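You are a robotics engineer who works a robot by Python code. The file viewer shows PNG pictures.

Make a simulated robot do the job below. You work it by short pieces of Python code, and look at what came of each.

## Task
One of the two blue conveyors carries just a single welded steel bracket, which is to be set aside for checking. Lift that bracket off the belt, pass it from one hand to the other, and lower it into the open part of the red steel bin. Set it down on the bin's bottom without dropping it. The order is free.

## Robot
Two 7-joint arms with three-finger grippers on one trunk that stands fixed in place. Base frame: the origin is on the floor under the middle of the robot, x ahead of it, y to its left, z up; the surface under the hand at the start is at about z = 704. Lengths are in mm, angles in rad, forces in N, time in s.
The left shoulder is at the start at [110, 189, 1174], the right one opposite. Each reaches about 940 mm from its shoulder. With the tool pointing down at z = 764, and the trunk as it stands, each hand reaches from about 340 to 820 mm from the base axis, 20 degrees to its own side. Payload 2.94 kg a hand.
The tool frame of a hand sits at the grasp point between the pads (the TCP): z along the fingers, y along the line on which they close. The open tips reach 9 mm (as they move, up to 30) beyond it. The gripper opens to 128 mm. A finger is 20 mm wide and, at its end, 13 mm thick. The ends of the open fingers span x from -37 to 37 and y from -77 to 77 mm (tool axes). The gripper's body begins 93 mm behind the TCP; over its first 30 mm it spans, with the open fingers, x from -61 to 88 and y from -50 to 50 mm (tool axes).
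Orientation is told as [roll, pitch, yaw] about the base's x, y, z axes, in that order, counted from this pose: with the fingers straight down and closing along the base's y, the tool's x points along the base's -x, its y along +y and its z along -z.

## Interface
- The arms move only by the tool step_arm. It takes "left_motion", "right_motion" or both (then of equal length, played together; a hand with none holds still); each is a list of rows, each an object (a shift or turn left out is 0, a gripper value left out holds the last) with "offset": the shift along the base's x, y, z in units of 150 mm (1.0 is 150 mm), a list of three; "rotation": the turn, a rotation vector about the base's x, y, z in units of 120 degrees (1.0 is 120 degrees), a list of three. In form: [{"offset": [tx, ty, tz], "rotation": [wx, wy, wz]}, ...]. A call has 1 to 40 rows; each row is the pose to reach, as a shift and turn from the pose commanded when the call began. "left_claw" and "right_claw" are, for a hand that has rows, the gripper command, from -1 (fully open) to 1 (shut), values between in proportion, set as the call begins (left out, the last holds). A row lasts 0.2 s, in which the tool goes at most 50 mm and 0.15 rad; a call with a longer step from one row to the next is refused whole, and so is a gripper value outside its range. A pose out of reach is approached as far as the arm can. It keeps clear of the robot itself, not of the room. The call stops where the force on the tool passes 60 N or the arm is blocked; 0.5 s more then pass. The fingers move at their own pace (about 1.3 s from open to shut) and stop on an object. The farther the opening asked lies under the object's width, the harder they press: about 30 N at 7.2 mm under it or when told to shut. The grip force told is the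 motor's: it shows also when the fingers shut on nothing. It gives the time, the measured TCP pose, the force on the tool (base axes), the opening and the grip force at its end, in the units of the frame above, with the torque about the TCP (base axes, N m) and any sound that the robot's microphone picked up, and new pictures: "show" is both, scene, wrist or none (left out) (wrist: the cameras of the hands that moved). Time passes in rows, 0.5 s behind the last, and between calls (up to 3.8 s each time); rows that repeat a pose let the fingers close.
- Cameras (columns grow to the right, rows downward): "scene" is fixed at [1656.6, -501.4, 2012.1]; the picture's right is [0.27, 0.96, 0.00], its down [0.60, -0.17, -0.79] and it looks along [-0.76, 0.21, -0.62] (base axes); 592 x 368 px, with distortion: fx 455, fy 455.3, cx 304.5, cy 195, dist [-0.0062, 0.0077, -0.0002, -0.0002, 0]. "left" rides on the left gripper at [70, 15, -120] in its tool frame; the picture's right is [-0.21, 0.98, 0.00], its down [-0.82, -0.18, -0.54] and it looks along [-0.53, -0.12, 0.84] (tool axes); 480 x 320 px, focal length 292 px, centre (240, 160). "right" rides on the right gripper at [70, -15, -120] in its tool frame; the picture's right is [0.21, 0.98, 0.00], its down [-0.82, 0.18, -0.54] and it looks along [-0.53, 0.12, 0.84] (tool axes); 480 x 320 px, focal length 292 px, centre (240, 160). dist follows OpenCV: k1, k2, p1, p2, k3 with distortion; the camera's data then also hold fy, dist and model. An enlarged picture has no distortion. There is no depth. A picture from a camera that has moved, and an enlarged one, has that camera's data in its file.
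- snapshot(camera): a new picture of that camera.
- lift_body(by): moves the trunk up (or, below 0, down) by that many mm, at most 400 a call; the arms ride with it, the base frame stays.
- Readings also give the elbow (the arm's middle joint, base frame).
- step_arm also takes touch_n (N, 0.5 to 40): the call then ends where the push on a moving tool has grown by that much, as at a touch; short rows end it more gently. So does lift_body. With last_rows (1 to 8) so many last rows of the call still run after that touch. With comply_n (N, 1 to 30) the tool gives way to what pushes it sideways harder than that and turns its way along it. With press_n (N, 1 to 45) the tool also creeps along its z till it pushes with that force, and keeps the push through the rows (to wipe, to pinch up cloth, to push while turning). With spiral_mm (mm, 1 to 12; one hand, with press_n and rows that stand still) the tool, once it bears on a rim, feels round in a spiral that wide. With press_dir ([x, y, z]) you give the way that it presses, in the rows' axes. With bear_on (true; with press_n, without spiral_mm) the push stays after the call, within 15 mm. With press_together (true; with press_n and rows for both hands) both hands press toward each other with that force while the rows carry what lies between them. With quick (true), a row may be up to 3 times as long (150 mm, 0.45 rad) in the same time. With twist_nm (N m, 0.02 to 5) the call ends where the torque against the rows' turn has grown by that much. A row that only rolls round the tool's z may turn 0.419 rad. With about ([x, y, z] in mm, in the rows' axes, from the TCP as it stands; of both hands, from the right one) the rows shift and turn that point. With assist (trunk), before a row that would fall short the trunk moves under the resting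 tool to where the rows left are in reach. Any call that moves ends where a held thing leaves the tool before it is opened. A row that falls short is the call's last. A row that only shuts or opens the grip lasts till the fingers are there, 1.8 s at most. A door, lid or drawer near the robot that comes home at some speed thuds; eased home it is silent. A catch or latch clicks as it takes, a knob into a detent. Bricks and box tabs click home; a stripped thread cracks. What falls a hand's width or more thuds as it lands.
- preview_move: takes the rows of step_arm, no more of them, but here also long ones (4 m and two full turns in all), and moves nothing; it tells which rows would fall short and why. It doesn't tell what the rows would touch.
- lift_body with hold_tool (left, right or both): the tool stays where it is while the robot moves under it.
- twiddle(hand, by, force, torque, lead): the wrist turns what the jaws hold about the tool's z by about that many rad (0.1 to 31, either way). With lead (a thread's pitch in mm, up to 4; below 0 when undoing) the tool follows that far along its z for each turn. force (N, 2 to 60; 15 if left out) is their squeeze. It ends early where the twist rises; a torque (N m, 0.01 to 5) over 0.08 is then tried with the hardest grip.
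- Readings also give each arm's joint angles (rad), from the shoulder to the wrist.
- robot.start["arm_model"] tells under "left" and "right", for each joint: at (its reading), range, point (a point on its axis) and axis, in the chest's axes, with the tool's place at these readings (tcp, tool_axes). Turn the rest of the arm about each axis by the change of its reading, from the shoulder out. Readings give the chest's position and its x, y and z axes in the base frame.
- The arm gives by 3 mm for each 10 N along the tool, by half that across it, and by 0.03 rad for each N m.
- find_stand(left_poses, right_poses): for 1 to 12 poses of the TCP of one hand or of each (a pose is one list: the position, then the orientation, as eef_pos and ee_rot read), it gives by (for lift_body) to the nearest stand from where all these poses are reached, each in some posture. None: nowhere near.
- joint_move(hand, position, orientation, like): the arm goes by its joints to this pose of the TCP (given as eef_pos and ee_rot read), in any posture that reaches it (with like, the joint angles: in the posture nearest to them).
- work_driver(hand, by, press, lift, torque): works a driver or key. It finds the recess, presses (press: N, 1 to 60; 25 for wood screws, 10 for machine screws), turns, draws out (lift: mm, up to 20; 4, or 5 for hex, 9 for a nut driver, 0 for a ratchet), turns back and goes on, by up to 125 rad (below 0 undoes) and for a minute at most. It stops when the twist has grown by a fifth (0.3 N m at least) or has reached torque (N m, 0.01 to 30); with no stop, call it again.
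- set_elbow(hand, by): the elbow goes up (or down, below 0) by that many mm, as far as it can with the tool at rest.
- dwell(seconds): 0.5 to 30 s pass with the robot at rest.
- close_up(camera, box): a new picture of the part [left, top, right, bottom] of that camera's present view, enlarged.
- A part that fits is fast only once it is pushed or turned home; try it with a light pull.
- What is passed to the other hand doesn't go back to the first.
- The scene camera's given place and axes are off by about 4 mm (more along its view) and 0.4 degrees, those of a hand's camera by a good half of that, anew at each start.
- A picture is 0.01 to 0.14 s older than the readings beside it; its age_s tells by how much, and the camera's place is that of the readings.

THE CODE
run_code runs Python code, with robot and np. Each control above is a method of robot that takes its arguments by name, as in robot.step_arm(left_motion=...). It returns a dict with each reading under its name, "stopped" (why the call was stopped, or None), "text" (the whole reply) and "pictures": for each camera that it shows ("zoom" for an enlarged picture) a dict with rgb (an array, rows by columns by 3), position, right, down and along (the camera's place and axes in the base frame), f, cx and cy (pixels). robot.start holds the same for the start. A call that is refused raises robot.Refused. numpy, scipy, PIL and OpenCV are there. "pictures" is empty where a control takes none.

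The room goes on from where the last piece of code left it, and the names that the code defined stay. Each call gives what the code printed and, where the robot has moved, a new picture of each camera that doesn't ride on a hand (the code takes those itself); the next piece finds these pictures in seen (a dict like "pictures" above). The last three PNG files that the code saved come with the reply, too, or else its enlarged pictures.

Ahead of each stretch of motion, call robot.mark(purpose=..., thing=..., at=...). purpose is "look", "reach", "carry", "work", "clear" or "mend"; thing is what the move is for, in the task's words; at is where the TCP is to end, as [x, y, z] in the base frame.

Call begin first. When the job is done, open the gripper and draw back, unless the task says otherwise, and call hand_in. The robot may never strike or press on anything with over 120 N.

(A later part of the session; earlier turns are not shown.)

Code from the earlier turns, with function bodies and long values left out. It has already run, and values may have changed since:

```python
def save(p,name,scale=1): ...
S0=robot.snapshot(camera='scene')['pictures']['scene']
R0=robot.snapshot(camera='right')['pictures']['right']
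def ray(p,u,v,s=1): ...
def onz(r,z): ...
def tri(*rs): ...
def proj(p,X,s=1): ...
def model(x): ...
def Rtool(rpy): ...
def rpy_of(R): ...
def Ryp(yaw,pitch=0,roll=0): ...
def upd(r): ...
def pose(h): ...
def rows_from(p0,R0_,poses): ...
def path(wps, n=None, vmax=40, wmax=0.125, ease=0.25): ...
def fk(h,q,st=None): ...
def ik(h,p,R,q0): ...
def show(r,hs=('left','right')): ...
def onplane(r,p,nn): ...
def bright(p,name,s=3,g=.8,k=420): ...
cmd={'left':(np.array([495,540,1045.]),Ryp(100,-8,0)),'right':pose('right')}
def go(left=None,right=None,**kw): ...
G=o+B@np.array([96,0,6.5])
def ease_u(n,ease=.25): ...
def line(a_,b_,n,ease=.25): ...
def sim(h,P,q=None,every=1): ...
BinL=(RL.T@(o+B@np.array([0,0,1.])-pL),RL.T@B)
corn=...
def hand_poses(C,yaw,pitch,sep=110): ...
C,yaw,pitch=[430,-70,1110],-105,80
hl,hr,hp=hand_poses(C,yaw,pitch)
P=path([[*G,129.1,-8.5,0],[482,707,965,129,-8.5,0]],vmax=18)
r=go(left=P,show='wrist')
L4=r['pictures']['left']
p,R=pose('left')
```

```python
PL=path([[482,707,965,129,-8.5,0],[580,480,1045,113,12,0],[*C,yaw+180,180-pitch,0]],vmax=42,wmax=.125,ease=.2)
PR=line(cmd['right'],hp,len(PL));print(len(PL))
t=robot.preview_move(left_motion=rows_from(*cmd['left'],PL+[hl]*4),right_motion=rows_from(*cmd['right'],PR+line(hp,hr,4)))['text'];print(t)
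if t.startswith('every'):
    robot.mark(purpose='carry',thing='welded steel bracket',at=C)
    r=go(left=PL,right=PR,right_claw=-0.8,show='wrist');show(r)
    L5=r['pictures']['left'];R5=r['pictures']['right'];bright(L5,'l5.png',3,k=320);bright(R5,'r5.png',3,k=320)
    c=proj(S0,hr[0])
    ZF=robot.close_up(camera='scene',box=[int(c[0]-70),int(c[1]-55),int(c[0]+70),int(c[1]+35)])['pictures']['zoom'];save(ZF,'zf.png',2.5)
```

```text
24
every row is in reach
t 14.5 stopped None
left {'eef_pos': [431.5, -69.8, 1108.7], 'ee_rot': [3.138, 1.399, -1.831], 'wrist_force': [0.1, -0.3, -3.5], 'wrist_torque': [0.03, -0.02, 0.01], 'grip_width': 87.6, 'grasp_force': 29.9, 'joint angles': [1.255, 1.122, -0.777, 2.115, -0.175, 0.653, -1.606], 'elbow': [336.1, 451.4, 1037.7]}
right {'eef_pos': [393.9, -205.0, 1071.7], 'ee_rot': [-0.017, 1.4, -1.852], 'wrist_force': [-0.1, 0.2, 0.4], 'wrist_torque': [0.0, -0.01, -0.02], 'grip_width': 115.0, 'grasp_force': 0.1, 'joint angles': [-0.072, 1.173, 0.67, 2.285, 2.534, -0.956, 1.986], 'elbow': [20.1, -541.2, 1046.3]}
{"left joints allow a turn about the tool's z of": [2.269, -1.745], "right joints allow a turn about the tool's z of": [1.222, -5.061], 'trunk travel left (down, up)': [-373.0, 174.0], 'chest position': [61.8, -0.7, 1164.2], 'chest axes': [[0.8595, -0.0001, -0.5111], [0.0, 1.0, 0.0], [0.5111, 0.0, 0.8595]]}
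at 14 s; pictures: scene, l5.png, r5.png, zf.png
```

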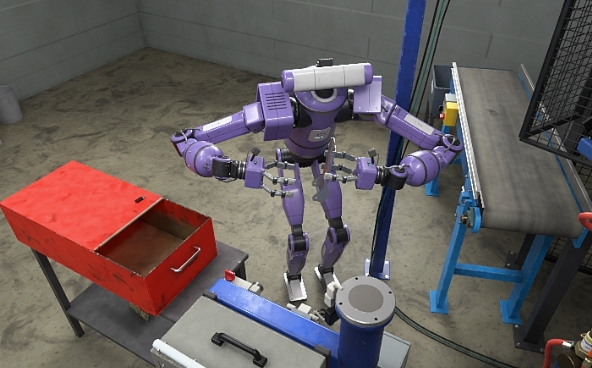

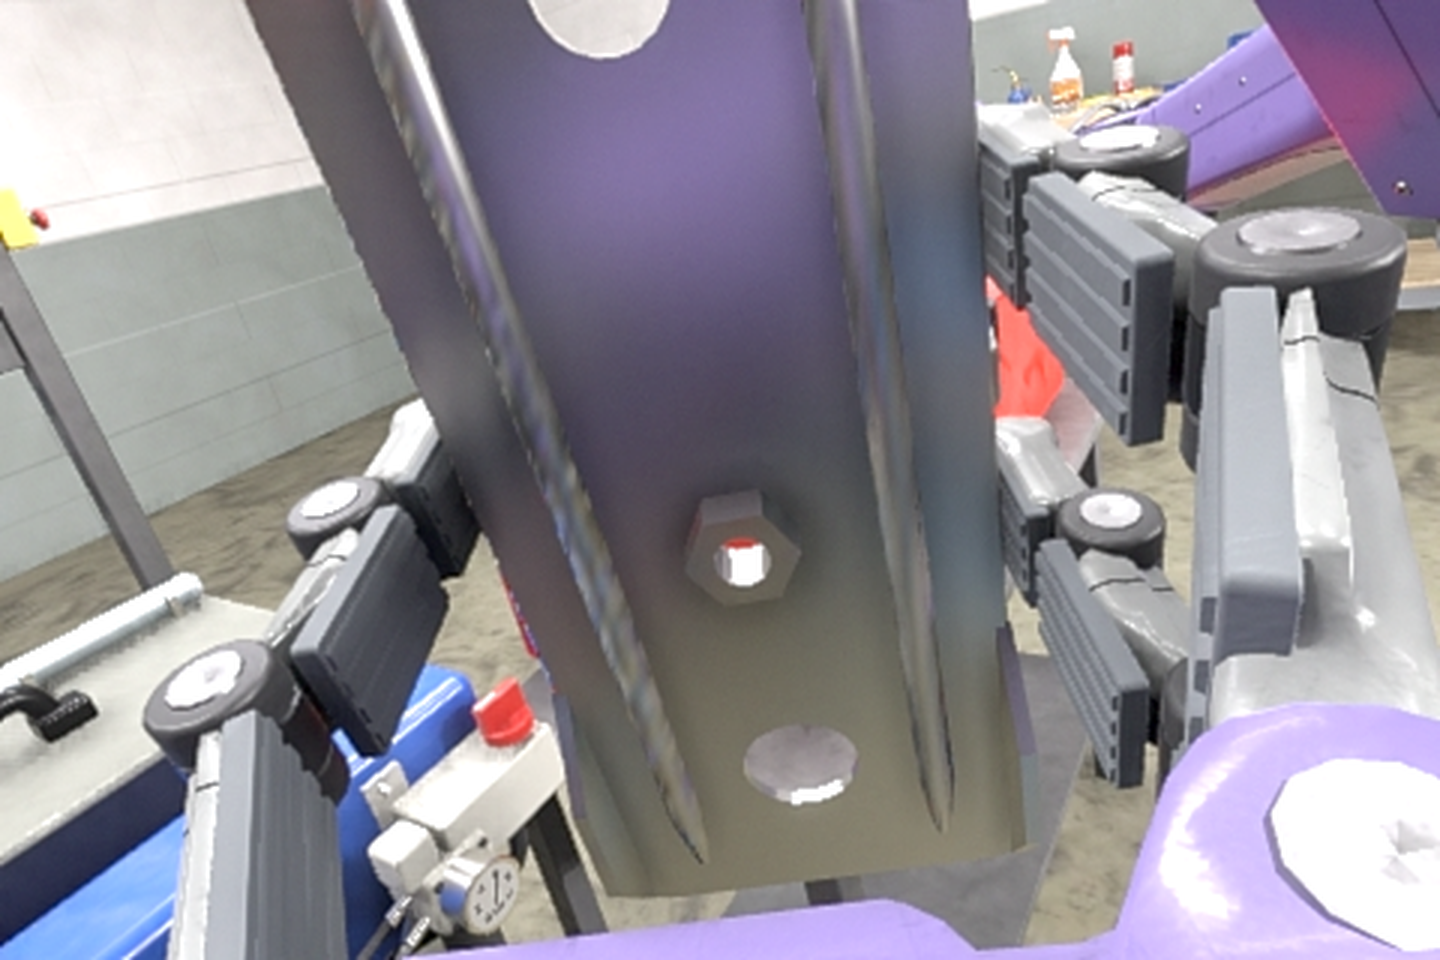

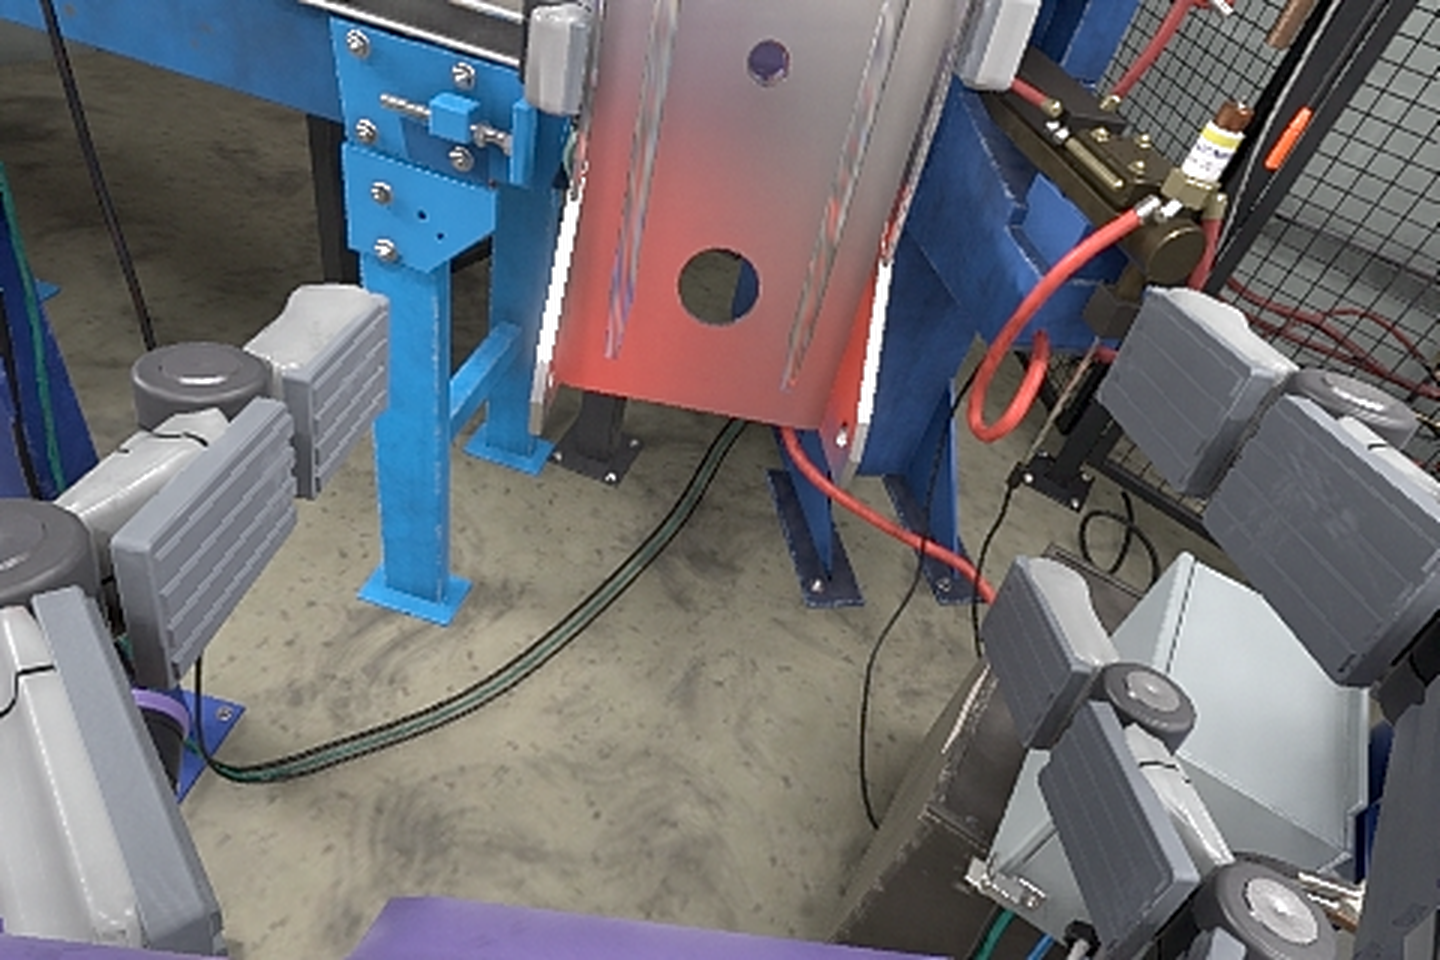

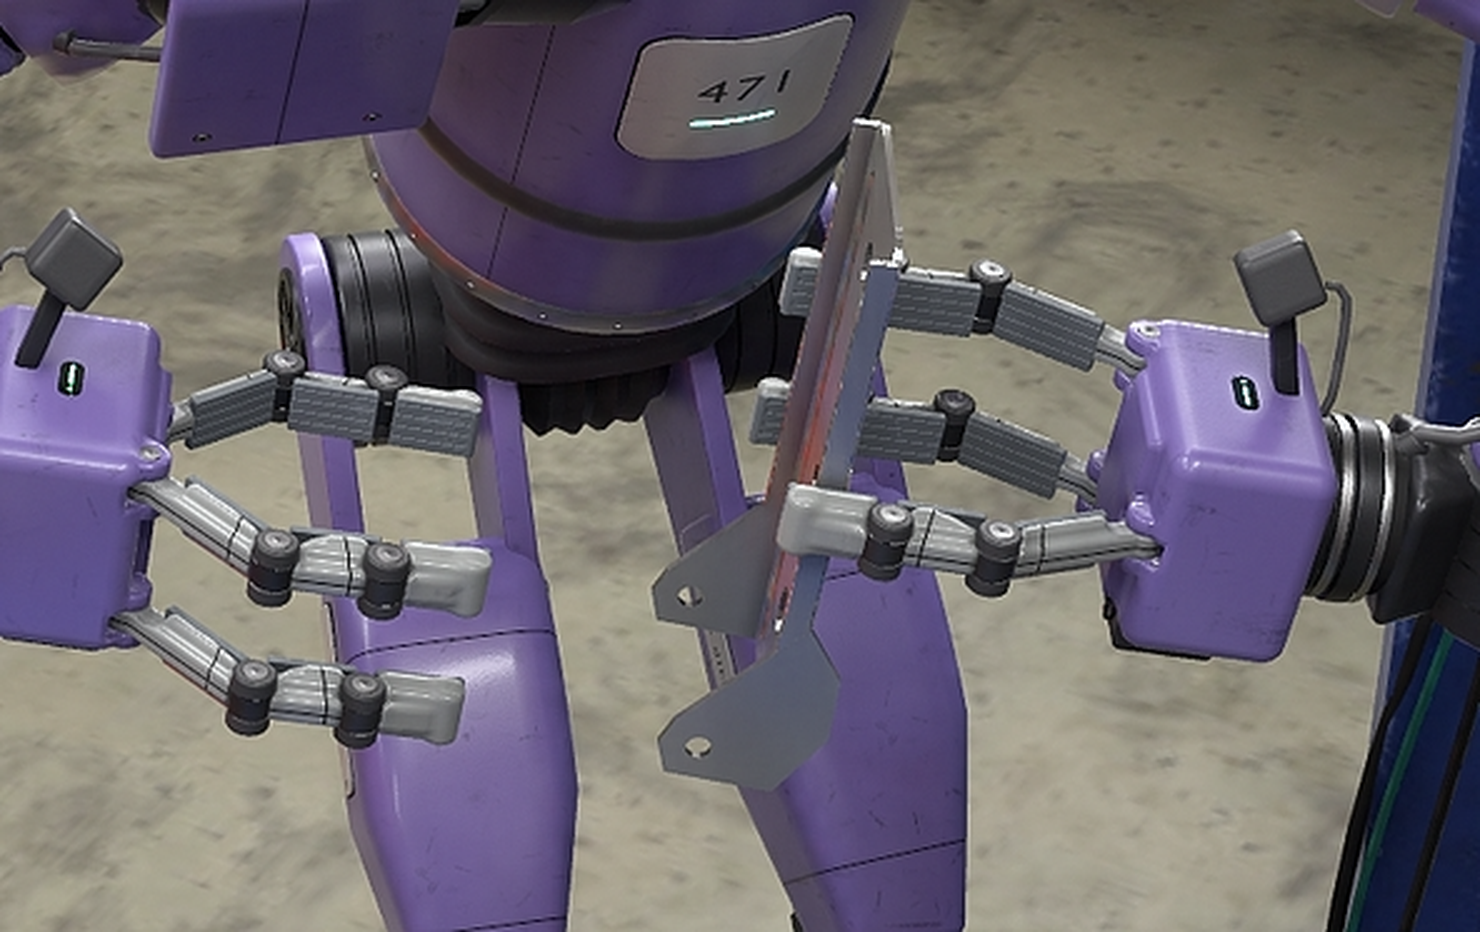

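```python
pL,RL=pose('left');pR,RR=pose('right')
o2=pL+RL@BinL[0];B2=RL@BinL[1]
inB=lambda X:B2.T@(np.array(X)-o2)
print('left TCP in B',inB(pL),'target',inB(hr[0]),'now',inB(pR));print((B2.T@RR).round(3),(B2.T@hr[1]).round(3))
for nm,uv in dict(h1=(719,286),nut=(768,62),endL=(553,384),endR=(823,428)).items(): print(nm,inB(onplane(ray(R5,*uv,3),o2-B2[:,2]*2,B2[:,2])))
X,e=tri(ray(R5,843,437,3),ray(ZF,698,746,2.5));print('ear hole',inB(X),e)
for uv in [(872,264),(901,264),(812,626),(839,685),(822,745),(778,790),(664,770),(660,742),(672,720),(777,655),(781,632)]: print(uv,inB(onplane(ray(ZF,*uv,2.5),o2-B2[:,1]*44,B2[:,1])))
for nm,uv in dict(Lf2a=(754,396),Lf2b=(751,440),Lf1a=(784,268),Lf1b=(781,311)).items(): print(nm,inB(onplane(ray(ZF,*uv,2.5),o2+B2[:,1]*44,B2[:,1])))
for nm,uv in dict(Rta=(479,408),Rtb=(474,455)).items(): X=onplane(ray(ZF,*uv,2.5),pR-RR[:,1]*57.5,RR[:,1]);print(nm,inB(X),RR.T@(X-pR))
```

```text
left TCP in B [94.38  0.96  5.84] target [153.1    2.27 -17.23] now [ 154.57    2.6  -126.21]
[[-1.    0.    0.  ]
 [-0.   -1.   -0.01]
 [ 0.   -0.01  1.  ]] [[-1.   -0.    0.01]
 [ 0.   -1.   -0.  ]
 [ 0.01 -0.    1.  ]]
h1 [171.82  -3.47  -2.  ]
nut [111.78  -2.99  -2.  ]
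endL [213.36  39.72  -2.  ]
endR [210.66 -45.78  -2.  ]
ear hole [196.64 -44.22 -27.66] [2.3, 2.3]
(872, 264) [ -4.94 -44.    -8.5 ]
(901, 264) [ -6.41 -44.     0.49]
(812, 626) [138.02 -44.     1.34]
(839, 685) [160.98 -44.    15.26]
(822, 745) [187.21 -44.    14.8 ]
(778, 790) [208.93 -44.     3.9 ]
(664, 770) [206.49 -44.   -36.14]
(660, 742) [194.7  -44.   -39.68]
(672, 720) [184.69 -44.   -37.39]
(777, 655) [151.83 -44.    -7.78]
(781, 632) [142.13 -44.    -8.35]
Lf2a [109.05  44.   -20.3 ]
Lf2b [127.27  44.   -17.79]
Lf1a [ 56.31  44.   -20.32]
Lf1b [ 73.4   44.   -17.95]
Rta [ 140.08   60.01 -110.87] [ 14.48 -57.5   14.99]
Rtb [ 160.06   60.01 -109.49] [ -5.5  -57.5   16.39]
at 14 s; pictures: none, as the robot has not moved
```

```python
for dy in (-3,0,3):
    out=[]
    for nm,(u,v),y in [('tha',(388,303),-57.5),('thb',(388,412),-57.5),('f1a',(1148,292),57.5),('f1b',(1098,395),57.5),('f2a',(1017,560),57.5),('f2b',(982,630),57.5),('thc',(313,383),-57.5),('f1c',(1248,378),57.5)]:
        X=onplane(ray(R5,u,v,3),pR+RR[:,1]*(y+dy),RR[:,1]);out.append((nm,(RR.T@(X-pR))[[0,2]].round(1)))
    print(dy,out)
for nm,uv in dict(h1=(719,286),nut=(768,62),endL=(553,384),endR=(823,428)).items(): print(nm,RR.T@(onplane(ray(R5,*uv,3),o2-B2[:,2]*2,B2[:,2])-pR))
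rr=robot.snapshot(camera='right');print(rr.keys());R6=rr['pictures']['right'];print(R6['position']-R5['position']);bright(R6,'r6.png',3,k=320)
```

```text
-3 [('tha', array([-1.6, 35.6])), ('thb', array([-25.5,  36.6])), ('f1a', array([40.2, -1.3])), ('f1b', array([24. , -1.8])), ('f2a', array([-7.1, -2.6])), ('f2b', array([-22.9,  -2.8])), ('thc', array([-0.5,  0.4])), ('f1c', array([ 40.4, -28.8]))]
0 [('tha', array([ 3. , 25.9])), ('thb', array([-19.4,  26.8])), ('f1a', array([38.9,  3.9])), ('f1b', array([22. ,  3.3])), ('f2a', array([-10.6,   2.5])), ('f2b', array([-27.1,   2.3])), ('thc', array([ 4. , -7.2])), ('f1c', array([ 39. , -24.8]))]
3 [('tha', array([ 7.5, 16.1])), ('thb', array([-13.4,  17. ])), ('f1a', array([37.5,  9.1])), ('f1b', array([19.9,  8.5])), ('f2a', array([-14. ,   7.7])), ('f2b', array([-31.2,   7.4])), ('thc', array([  8.5, -14.7])), ('f1c', array([ 37.7, -20.8]))]
h1 [-17.13   5.36 124.26]
nut [ 42.9    4.85 124.2 ]
endL [-58.69 -37.82 124.04]
endR [-55.96  47.68 124.54]
dict_keys(['stopped', 'text', 'taken', 'pictures'])
[0. 0. 0.]
at 14 s; pictures: r6.png
```

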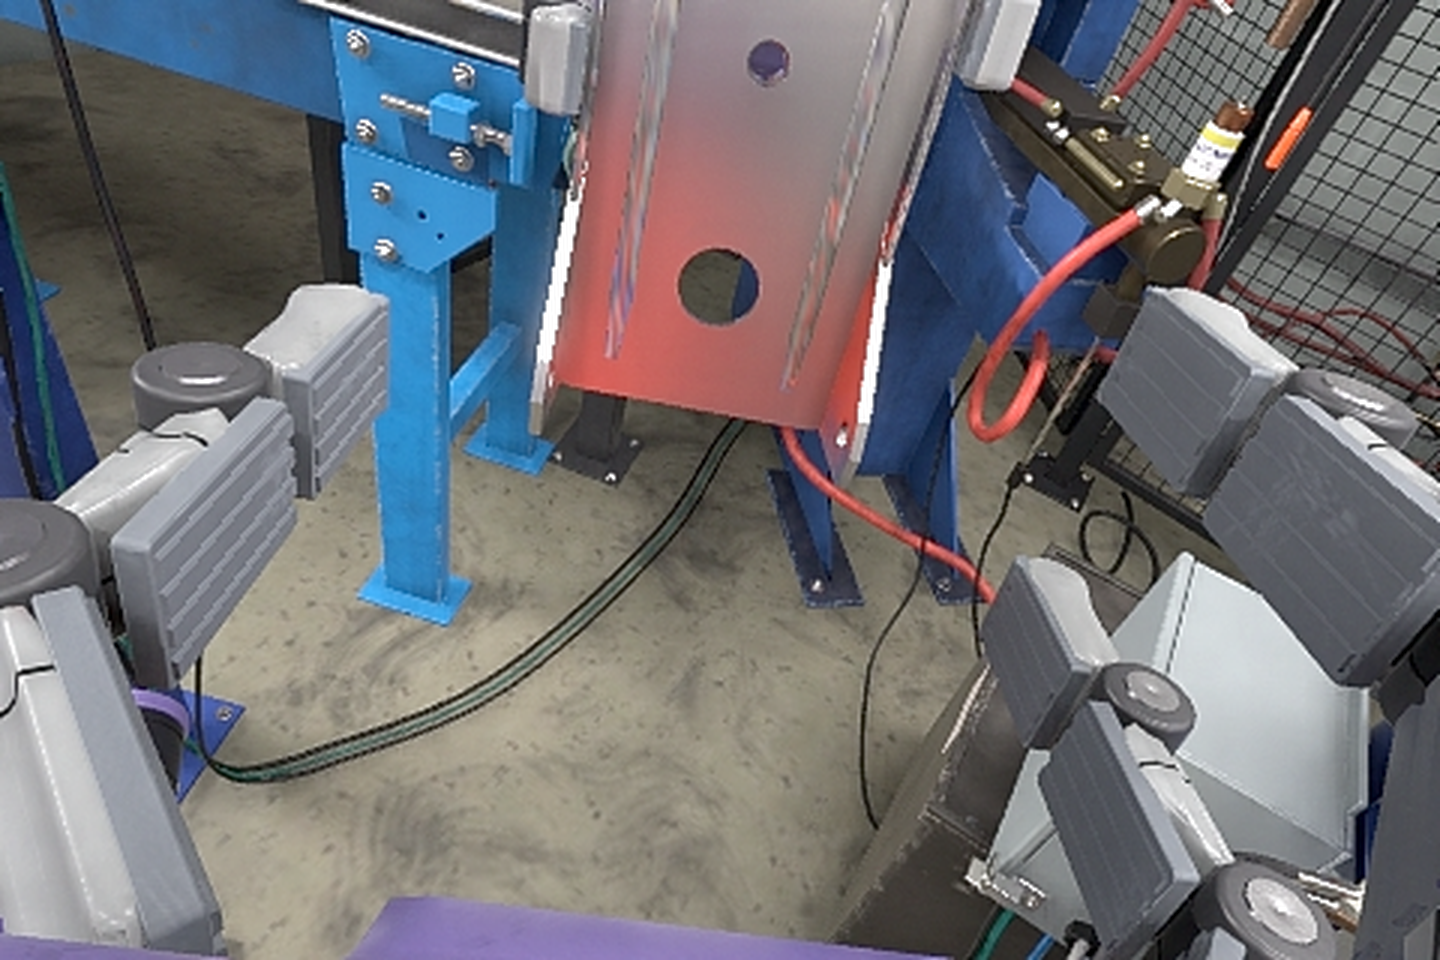

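```python
tgt=(o2+B2@np.array([153.5,1.3,-18.5]),B2@np.diag([-1.,-1,1]))
robot.mark(purpose='reach',thing='welded steel bracket',at=[float(v) for v in tgt[0]])
P=line(cmd['right'],tgt,7,ease=.35)
t=robot.preview_move(right_motion=rows_from(*cmd['right'],P))['text'];print(t)
if t.startswith('every'):
    r=go(right=P);show(r)
    if r['stopped'] is None and np.linalg.norm(r['right_wrist_force'])<4 and np.linalg.norm(pose('right')[0]-tgt[0])<4:
        r=go(right=[tgt],right_claw=1,show='wrist');show(r)
    R7=robot.snapshot(camera='right')['pictures']['right'];bright(R7,'r7.png',3,k=300)
    c=proj(S0,hr[0])
    ZG=robot.close_up(camera='scene',box=[int(c[0]-50),int(c[1]-45),int(c[0]+50),int(c[1]+25)])['pictures']['zoom'];save(ZG,'zg.png',2.5)
```

```text
every row is in reach
t 16.1 stopped None
left {'eef_pos': [431.6, -69.8, 1108.6], 'ee_rot': [3.137, 1.4, -1.834], 'wrist_force': [0.1, 0.5, -3.9], 'wrist_torque': [0.0, -0.04, 0.02], 'grip_width': 87.6, 'grasp_force': 30.1, 'joint angles': [1.255, 1.124, -0.777, 2.115, -0.176, 0.653, -1.606], 'elbow': [336.1, 451.4, 1037.7]}
right {'eef_pos': [424.6, -104.7, 1053.3], 'ee_rot': [-0.011, 1.401, -1.844], 'wrist_force': [0.7, 0.0, 0.3], 'wrist_torque': [0.0, 0.04, 0.02], 'grip_width': 115.0, 'grasp_force': 0.1, 'joint angles': [0.216, 1.361, 0.237, 2.396, 2.417, -0.562, 2.051], 'elbow': [110.9, -554.7, 1070.4]}
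{"right joints allow a turn about the tool's z of": [1.222, -5.585], 'trunk travel left (down, up)': [-373.0, 174.0], 'chest position': [61.8, -0.7, 1164.2], 'chest axes': [[0.8595, -0.0001, -0.5112], [0.0001, 1.0, 0.0], [0.5112, 0.0, 0.8595]]}
t 17.4 stopped None
left {'eef_pos': [431.8, -69.8, 1108.4], 'ee_rot': [-3.138, 1.4, -1.828], 'wrist_force': [1.9, 0.7, -5.2], 'mean force': [0.43, 0.17, -4.7], 'wrist_torque': [-0.01, -0.07, -0.09], 'grip_width': 87.6, 'grasp_force': 29.2, 'joint angles': [1.255, 1.124, -0.777, 2.115, -0.176, 0.651, -1.606], 'elbow': [336.1, 451.4, 1037.7]}
right {'eef_pos': [424.2, -105.0, 1053.0], 'ee_rot': [-0.01, 1.399, -1.843], 'wrist_force': [-1.3, 0.0, 1.0], 'mean force': [-0.21, -0.11, 0.07], 'wrist_torque': [0.07, -0.04, 0.14], 'grip_width': 88.8, 'grasp_force': 29.8, 'joint angles': [0.215, 1.36, 0.239, 2.396, 2.417, -0.564, 2.051], 'elbow': [108.3, -552.4, 1068.6]}
{"right joints allow a turn about the tool's z of": [1.222, -5.585], 'trunk travel left (down, up)': [-373.0, 174.0], 'chest position': [61.8, -0.8, 1164.2], 'chest axes': [[0.8595, 0.0, -0.5111], [0.0, 1.0, 0.0], [0.5111, 0.0, 0.8595]]}
at 17 s; pictures: scene, r7.png, zg.png
```

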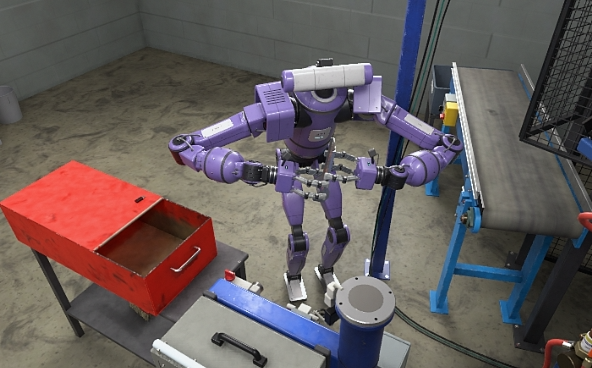

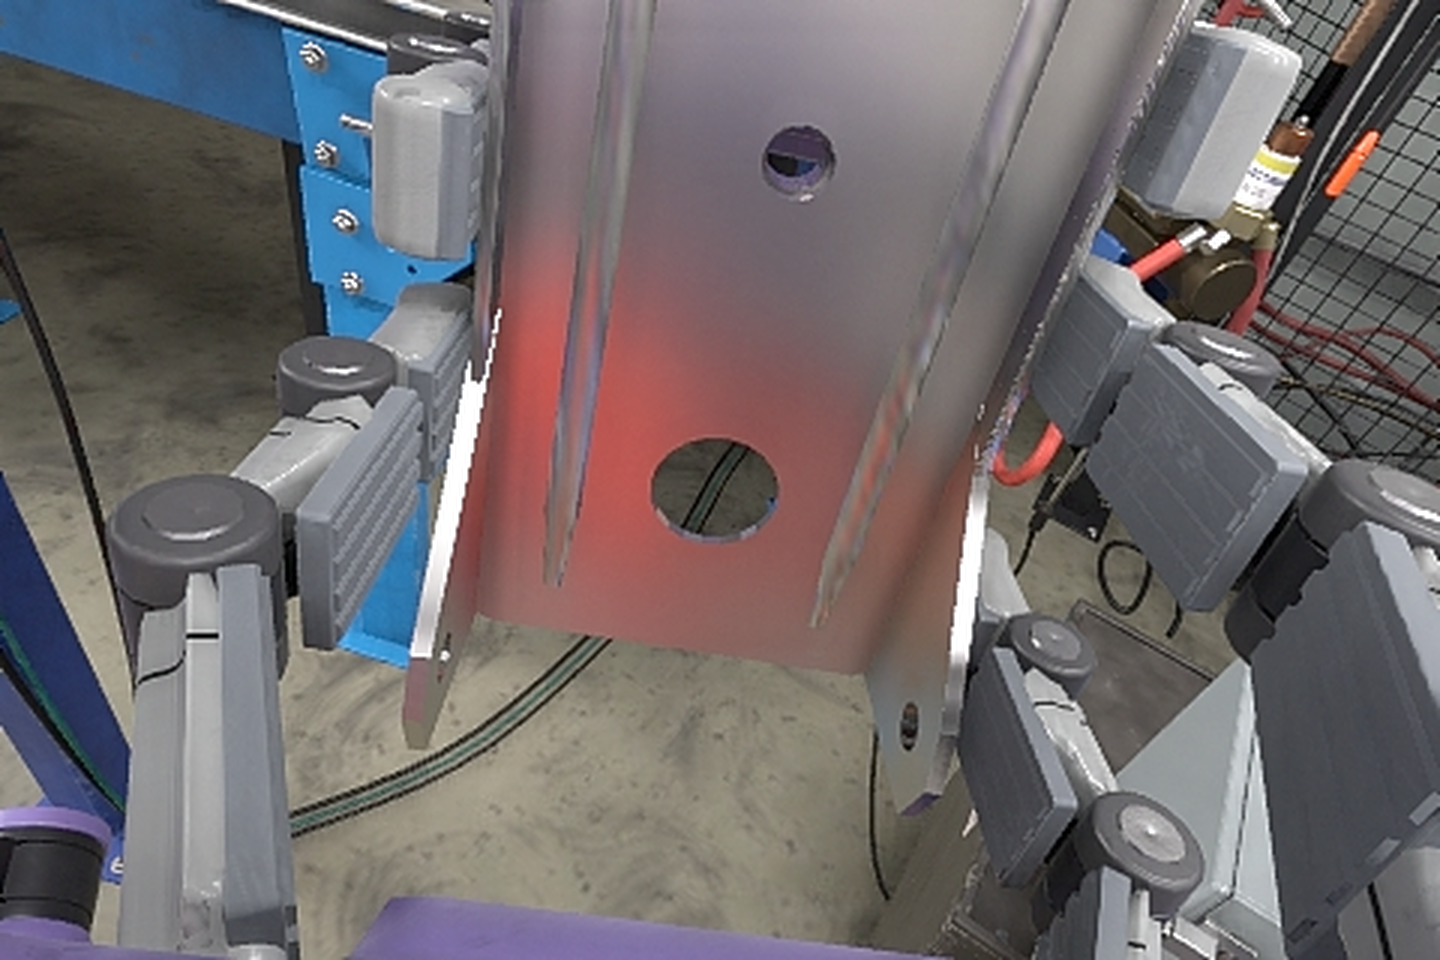

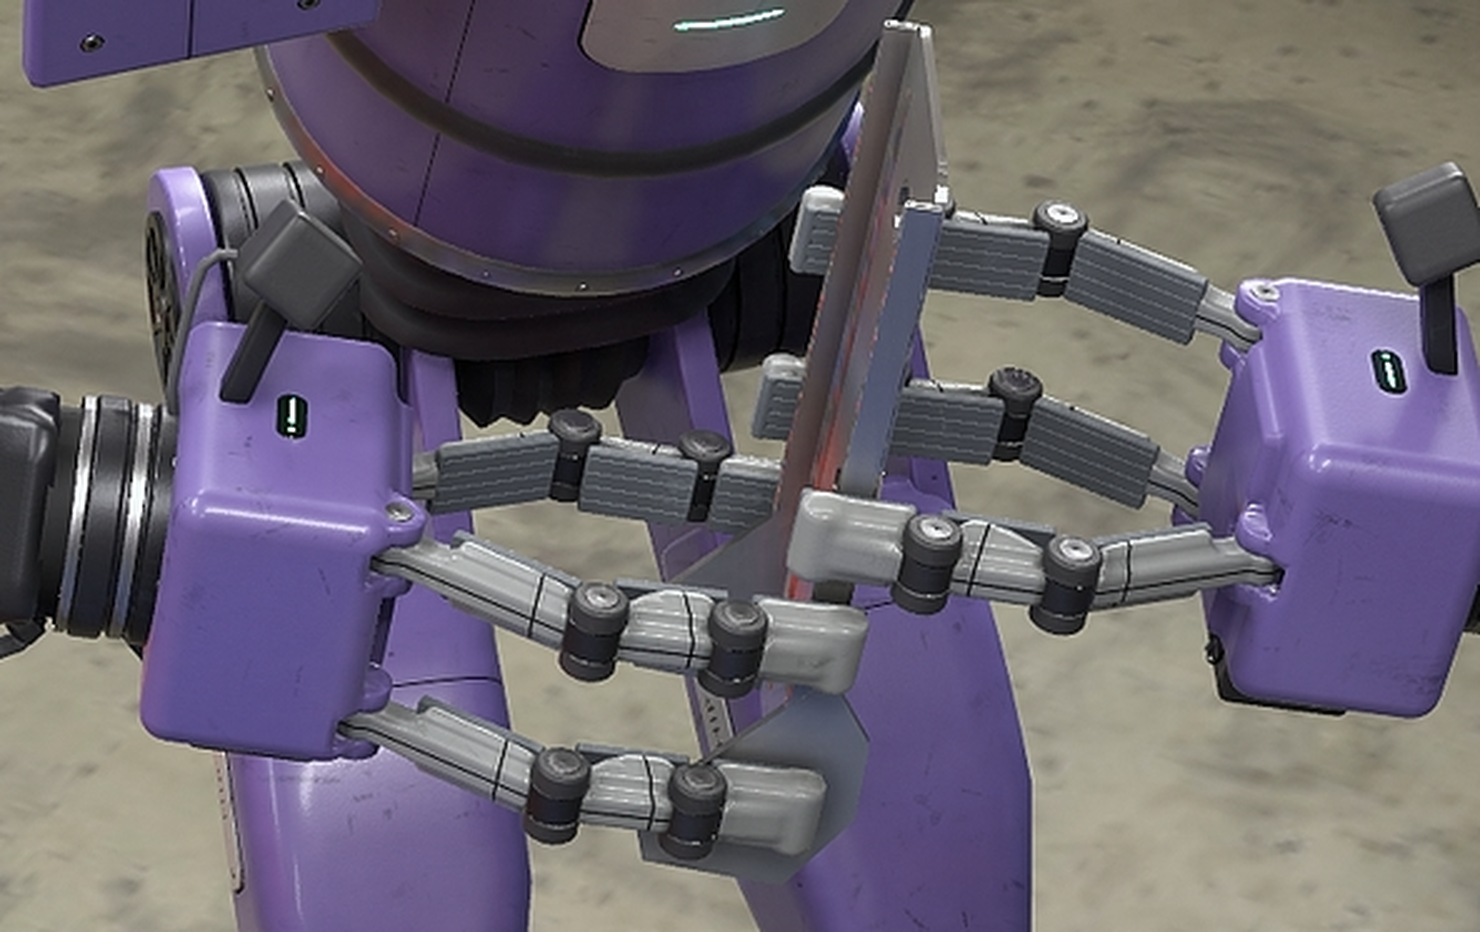

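```python
pR,RR=pose('right');BinR=(RR.T@(o2-pR),RR.T@B2)
back=(hl[0]-hl[1][:,2]*120,hl[1])
robot.mark(purpose='clear',thing='welded steel bracket',at=[float(v) for v in back[0]])
r=go(left=[hl],left_claw=-1);show(r)
if r['left_grip_width']>110:
    r=go(left=line(hl,back,5));show(r)
R8=robot.snapshot(camera='right')['pictures']['right'];bright(R8,'r8.png',2,k=300)
ypr=np.degrees(rpy_of(cmd['right'][1]))[::-1];print(ypr)
PB=path([[*cmd['right'][0],*ypr],[385,-430,1050,-78,40,0],[400,-732,985,-45,-4.5,0]],vmax=42,wmax=.125,ease=.2);print(len(PB))
PD=path([[400,-732,985,-45,-4.5,0],[400,-732,738,-45,-4.5,0]])
print(robot.preview_move(right_motion=rows_from(*cmd['right'],PB+PD))['text'])
sim('right',PB+PD,every=2)
print([(((corn@BinR[1].T+BinR[0])@R.T+p)[:,2].min().round()) for p,R in PB])
```

```text
t 18.6 stopped None
left {'eef_pos': [431.4, -69.5, 1108.7], 'ee_rot': [-3.133, 1.397, -1.823], 'wrist_force': [0.6, 0.1, 0.1], 'mean force': [0.15, -0.19, -1.65], 'wrist_torque': [0.03, 0.01, -0.01], 'grip_width': 128.0, 'grasp_force': 0.1, 'joint angles': [1.251, 1.121, -0.773, 2.114, -0.175, 0.654, -1.609], 'elbow': [334.2, 452.0, 1036.7]}
right {'eef_pos': [423.1, -103.6, 1053.1], 'ee_rot': [-0.016, 1.395, -1.847], 'wrist_force': [0.2, -0.9, 0.2], 'mean force': [-0.82, 0.03, -0.04], 'wrist_torque': [-0.11, 0.02, -0.01], 'grip_width': 88.8, 'grasp_force': 29.4, 'joint angles': [0.215, 1.365, 0.237, 2.396, 2.417, -0.562, 2.053], 'elbow': [109.8, -553.6, 1070.7]}
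{"left joints allow a turn about the tool's z of": [2.269, -1.745], 'trunk travel left (down, up)': [-373.0, 174.0], 'chest position': [61.8, -0.8, 1164.2], 'chest axes': [[0.8595, 0.0, -0.5111], [0.0, 1.0, 0.0001], [0.5111, -0.0001, 0.8595]]}
t 20.0 stopped None
left {'eef_pos': [461.3, 43.6, 1087.4], 'ee_rot': [-3.132, 1.396, -1.821], 'wrist_force': [1.1, 0.1, 0.2], 'wrist_torque': [0.04, 0.02, 0.01], 'grip_width': 128.0, 'grasp_force': 0.1, 'joint angles': [1.058, 1.293, -0.621, 1.967, -0.065, 0.997, -1.7], 'elbow': [278.2, 501.8, 1060.6]}
right {'eef_pos': [423.0, -103.4, 1053.1], 'ee_rot': [-0.016, 1.395, -1.847], 'wrist_force': [-0.3, 0.5, -0.2], 'wrist_torque': [-0.11, 0.01, 0.01], 'grip_width': 88.8, 'grasp_force': 30.4, 'joint angles': [0.215, 1.365, 0.236, 2.396, 2.417, -0.562, 2.053], 'elbow': [109.8, -553.6, 1070.7]}
{"left joints allow a turn about the tool's z of": [2.269, -2.967], 'trunk travel left (down, up)': [-373.0, 174.0], 'chest position': [61.7, -0.7, 1164.3], 'chest axes': [[0.8596, 0.0, -0.5109], [0.0, 1.0, 0.0], [0.5109, 0.0, 0.8596]]}
[-105.98   80.27   -1.17]
17
every row is in reach
0 [ 420. -114. 1055.] [ 0.19  1.35  0.29  2.38  2.42 -0.63  2.07] 0.0 elb [ 104. -554. 1066.] wr [ 364. -341. 1100.]
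2 [ 409. -178. 1054.] [ 0.08  1.32  0.53  2.26  2.44 -0.97  2.07] 0.0 elb [  78. -555. 1069.] wr [ 372. -401. 1130.]
4 [ 395. -271. 1053.] [ 0.03  1.34  0.72  2.06  2.44 -1.39  2.  ] 0.0 elb [  72. -558. 1084.] wr [ 388. -478. 1170.]
6 [ 387. -361. 1052.] [ 0.04  1.4   0.79  1.84  2.36 -1.72  1.85] 0.0 elb [  83. -562. 1107.] wr [ 405. -540. 1208.]
8 [ 385. -450. 1049.] [ 0.06  1.48  0.8   1.64  2.2  -1.97  1.6 ] 0.0 elb [ 101. -563. 1131.] wr [ 420. -590. 1238.]
10 [ 386. -537. 1038.] [-0.07  1.59  0.85  1.47  1.99 -2.01  1.21] 0.0 elb [ 105. -563. 1171.] wr [ 425. -630. 1254.]
12 [ 389. -622. 1018.] [-0.03  1.58  0.83  1.36  1.69 -1.98  0.84] 0.0 elb [ 107. -563. 1167.] wr [ 417. -666. 1251.]
14 [ 396. -699.  996.] [ 0.01  1.53  0.82  1.27  1.45 -1.85  0.52] 0.0 elb [ 102. -564. 1149.] wr [ 398. -702. 1233.]
16 [ 400. -732.  985.] [ 0.06  1.48  0.82  1.23  1.34 -1.79  0.37] 0.0 elb [ 101. -563. 1133.] wr [ 387. -719. 1222.]
18 [ 400. -732.  927.] [ 0.12  1.4   0.72  1.26  1.28 -1.72  0.37] 0.0 elb [  96. -560. 1099.] wr [ 387. -719. 1164.]
20 [ 400. -732.  840.] [ 0.18  1.3   0.58  1.24  1.21 -1.58  0.35] 0.0 elb [  94. -552. 1058.] wr [ 387. -719. 1077.]
22 [ 400. -732.  755.] [ 0.26  1.21  0.43  1.15  1.15 -1.45  0.31] 0.0 elb [ 102. -539. 1020.] wr [ 387. -719.  992.]
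23 [ 400. -732.  738.] [ 0.28  1.19  0.4   1.12  1.14 -1.42  0.3 ] 0.0 elb [ 105. -537. 1014.] wr [ 387. -719.  975.]
[np.float64(992.0), np.float64(991.0), np.float64(990.0), np.float64(990.0), np.float64(990.0), np.float64(990.0), np.float64(991.0), np.float64(992.0), np.float64(993.0), np.float64(992.0), np.float64(987.0), np.float64(981.0), np.float64(974.0), np.float64(966.0), np.float64(960.0), np.float64(955.0), np.float64(953.0)]
at 20 s; pictures: scene, r8.png
```

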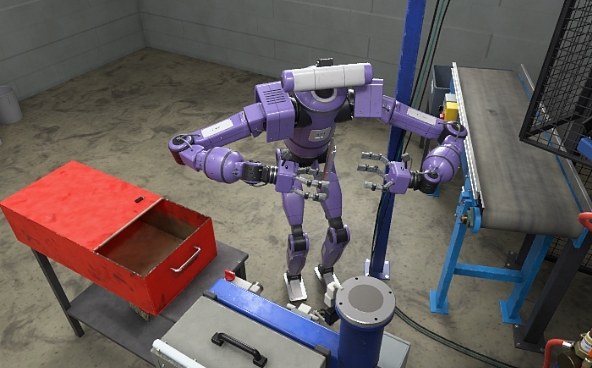

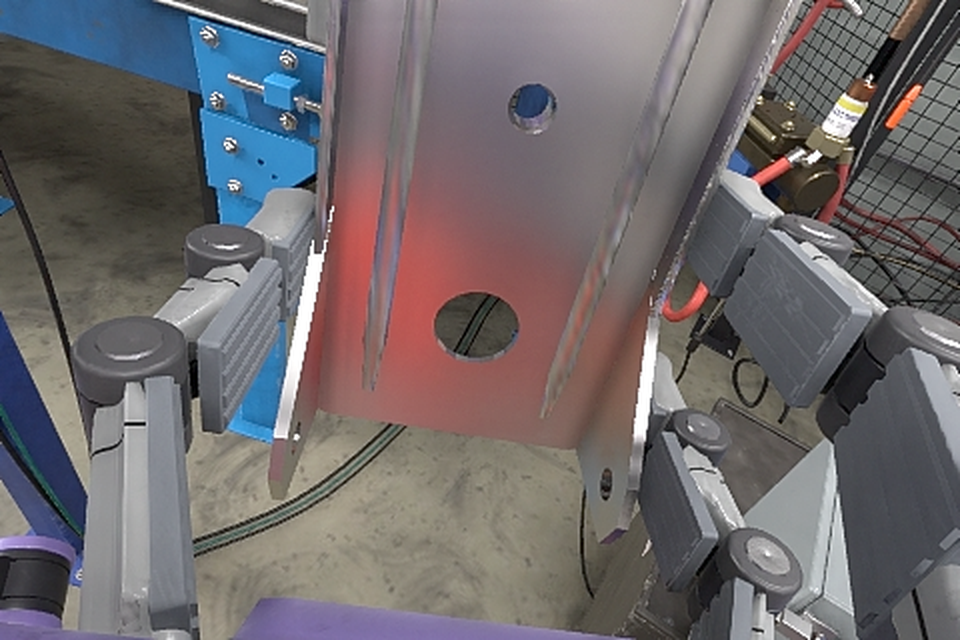

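```python
robot.mark(purpose='carry',thing='welded steel bracket into the red steel bin',at=[400,-732,739])
r=go(right=PB,show='wrist');show(r,['right'])
R9=r['pictures']['right'];bright(R9,'r9.png',3,k=320)
ZH=robot.close_up(camera='scene',box=[70,130,250,320])['pictures']['zoom'];save(ZH,'zh.png',2.5)
```

```text
t 24.6 stopped None
right {'eef_pos': [399.6, -733.2, 983.5], 'ee_rot': [0.0, -0.079, -0.79], 'wrist_force': [0.4, 0.7, 0.0], 'wrist_torque': [-0.12, -0.15, 0.0], 'grip_width': 88.5, 'grasp_force': 29.4, 'joint angles': [-0.326, 1.616, 0.897, 1.211, 1.609, -1.574, 0.394], 'elbow': [89.9, -565.5, 1193.3]}
{"right joints allow a turn about the tool's z of": [2.618, -3.316], 'trunk travel left (down, up)': [-373.0, 174.0], 'chest position': [62.0, -0.7, 1163.3], 'chest axes': [[0.8592, 0.0002, -0.5116], [0.0, 1.0, 0.0003], [0.5116, -0.0003, 0.8592]]}
at 25 s; pictures: scene, r9.png, zh.png
```

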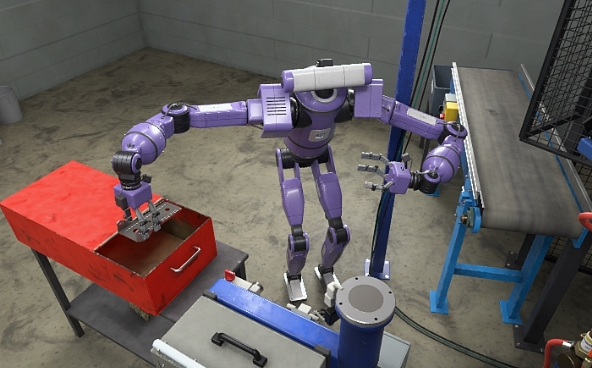

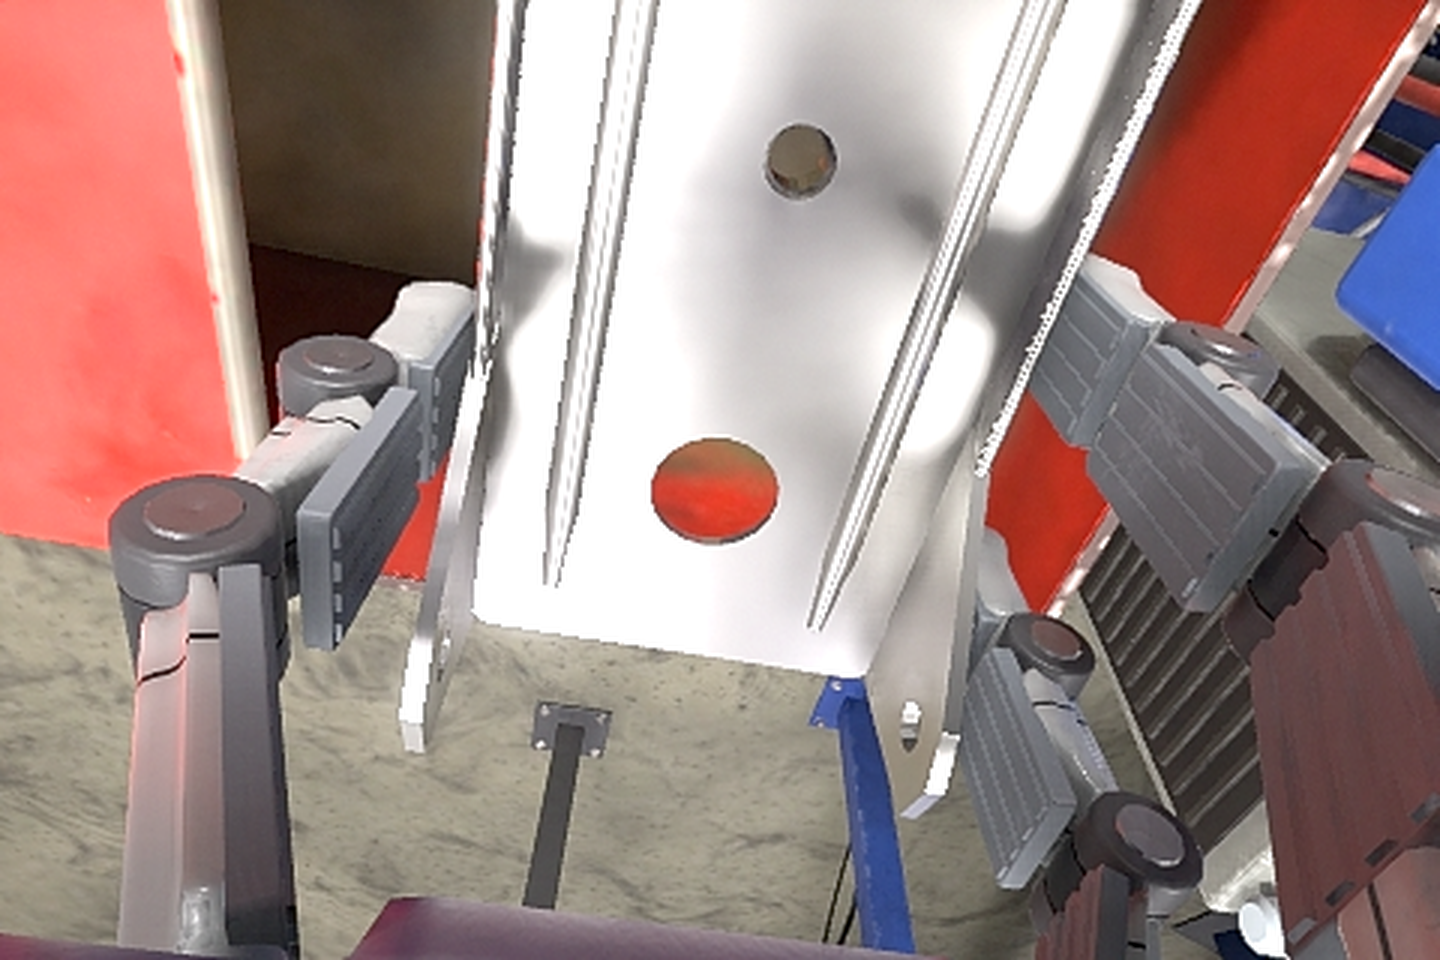

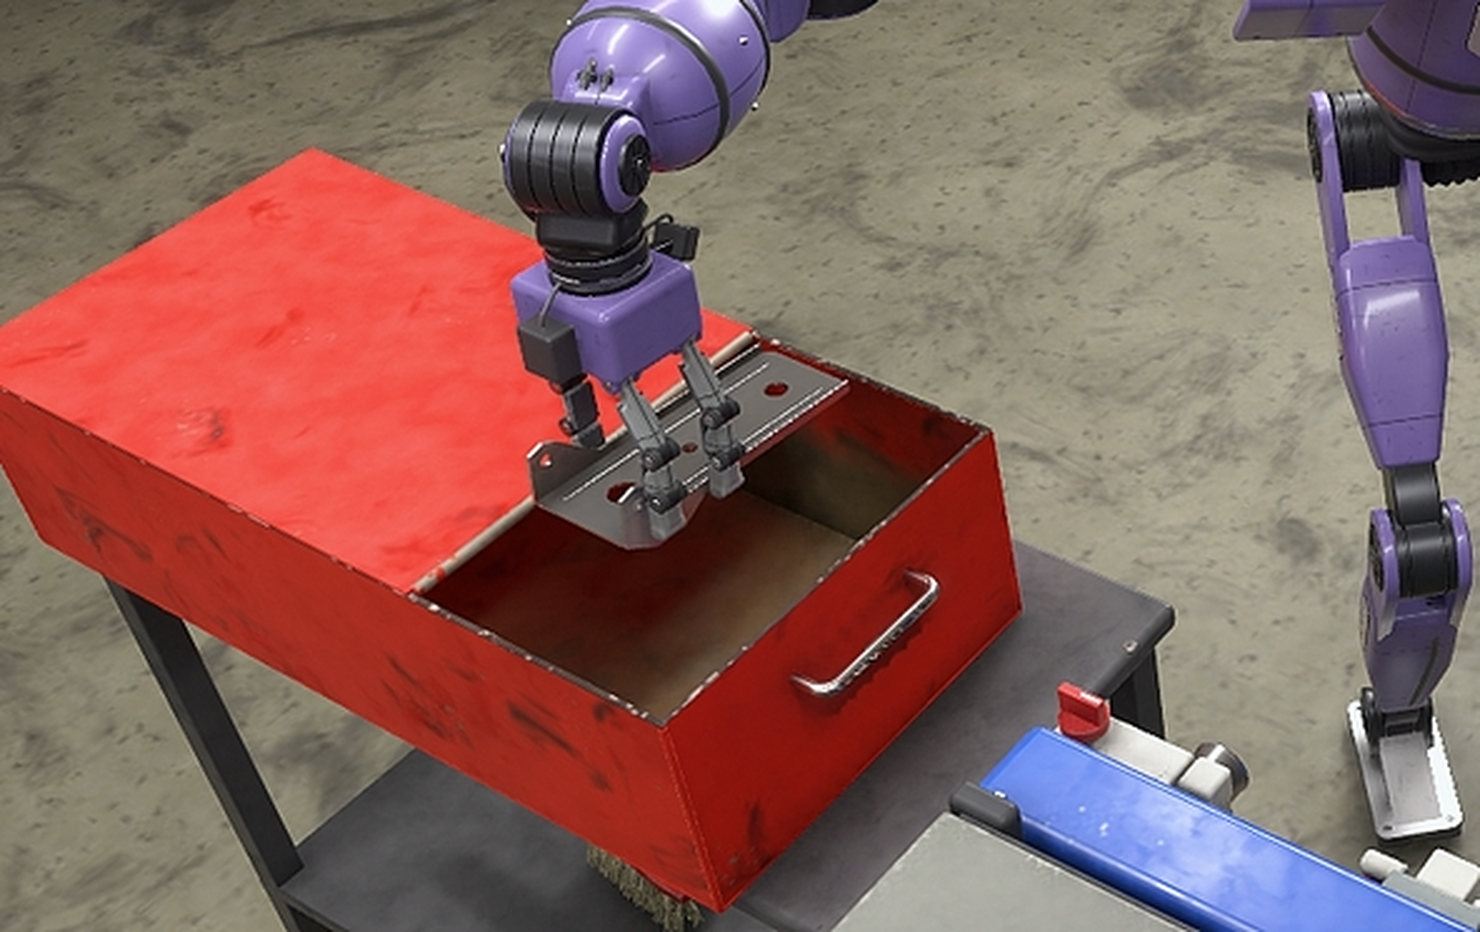

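```python
pR,RR=pose('right');Ub=np.array([[-1,1,0],[1,1,0],[0,0,2**.5]])/2**.5
rel=lambda X:(Ub@(np.array(X)-[pR[0],pR[1],0])).round(1)
for z in (895,900,905):
    print(z,'hinge',[rel(onz(ray(R9,*uv,3),z)) for uv in [(218,0),(268,420)]],'front',[rel(onz(ray(R9,*uv,3),z)) for uv in [(1425,0),(1228,325),(1048,610)]],'far',[rel(onz(ray(R9,*uv,3),z)) for uv in [(0,535),(420,586)]])
    print('  scene',[rel(onz(ray(ZH,*uv,2.5),z)) for uv in [(665,724),(990,429),(755,333),(410,595)]])
print('blue corner',tri(ray(R9,1340,295,3),ray(R0,400,345,2)))
rim=onz(ray(R9,420,580,3),900)
print('floor far',[rel(onplane(ray(R9,*uv,3),rim,Ub[0])) for uv in [(250,245),(470,282)]])
rim2=onz(ray(ZH,900,398,2.5),900)
print('floor near',[rel(onplane(ray(ZH,*uv,2.5),rim2,Ub[0])) for uv in [(760,492),(855,539)]])
print('bottom outer',[rel(onplane(ray(ZH,*uv,2.5),onz(ray(ZH,665,724,2.5),900),Ub[1])) for uv in [(722,911),(1021,609)]])
for nm,X in dict(nut=[115,0,-2],h0=[30,0,-2],h1=[176,0,-2]).items():
    W=pR+RR@(BinR[0]+BinR[1]@np.array(X));print(nm,rel(W),proj(ZH,W,2.5),proj(R9,W,3))
print('nut tri',rel(tri(ray(ZH,689,449,2.5),ray(R9,800,161,3))[0]))
print([rel(w) for w in (corn@BinR[1].T+BinR[0])@RR.T+pR])
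q=sim('right',PD,every=3)
```

```text
895 hinge [array([  25.9, -111.5,  895. ]), array([ -79.9, -111.7,  895. ])] front [array([ 77.8, 129.1, 895. ]), array([  3.6, 130.3, 895. ]), array([-101. ,  129.8,  895. ])] far [array([-142.6, -197.7,  895. ]), array([-135.7,  -70. ,  895. ])]
  scene [array([-117.2,  115.6,  895. ]), array([221.7, 114.5, 895. ]), array([ 221.6, -124.1,  895. ]), array([-117.9, -126.6,  895. ])]
900 hinge [array([  27.2, -109.1,  900. ]), array([ -76. , -109.3,  900. ])] front [array([ 77.8, 125.6, 900. ]), array([  5.4, 126.8, 900. ]), array([-96.6, 126.3, 900. ])] far [array([-137.2, -193.1,  900. ]), array([-130.5,  -68.6,  900. ])]
  scene [array([-119.9,  119.8,  900. ]), array([217.4, 118.7, 900. ]), array([ 217.3, -118.9,  900. ]), array([-120.6, -121.3,  900. ])]
905 hinge [array([  28.5, -106.7,  905. ]), array([ -72.1, -106.8,  905. ])] front [array([ 77.8, 122. , 905. ]), array([  7.2, 123.2, 905. ]), array([-92.2, 122.7, 905. ])] far [array([-131.7, -188.6,  905. ]), array([-125.2,  -67.2,  905. ])]
  scene [array([-122.6,  124. ,  905. ]), array([213.2, 122.9, 905. ]), array([ 213.1, -113.6,  905. ]), array([-123.3, -116.1,  905. ])]
blue corner (array([ 692.42, -541.53,  706.86]), [37.8, 37.8])
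floor far [array([-127.8, -203.5,  703.5]), array([-127.8, -102.2,  696.8])]
floor near [array([ 212. , -155.5,  715.5]), array([212. , -50.9, 709.5])]
bottom outer [array([-122.4,  119.8,  706.1]), array([217. , 119.8, 707.6])]
nut [ 38.8  -1.  962.3] [685.01 452.  ] [760.94 154.48]
h0 [123.6  -0.5 955.8] [771.2  392.17] [ 965.89 -719.76]
h1 [-22.   -1.4 967. ] [618.88 497.91] [683.28 485.78]
nut tri [ 39.9   4.  966.6]
[array([154.4, -44.3, 962.6]), array([153.9,  43.7, 962.3]), array([-60.1, -47.6, 963.1]), array([-60.7,  44.4, 962.8]), array([ -39.6,  -47.3, 1008.7]), array([ -40.1,   44.7, 1008.3]), array([-46.9, -47.6, 952.1]), array([-47.5,  44.4, 951.7]), array([153.6, -44.4, 951.6]), array([153.1,  43.6, 951.3])]
0 [ 400. -732.  968.] [-0.25  1.58  0.84  1.23  1.57 -1.58  0.4 ] 0.0 elb [  88. -564. 1178.] wr [ 387. -719. 1206.]
3 [ 400. -732.  840.] [ 0.03  1.44  0.47  1.23  1.44 -1.42  0.4 ] 0.0 elb [  90. -562. 1107.] wr [ 387. -719. 1077.]
6 [ 400. -732.  738.] [ 0.22  1.3   0.26  1.12  1.32 -1.31  0.34] 0.0 elb [ 104. -548. 1046.] wr [ 387. -719.  975.]
at 25 s; pictures: none, as the robot has not moved
```

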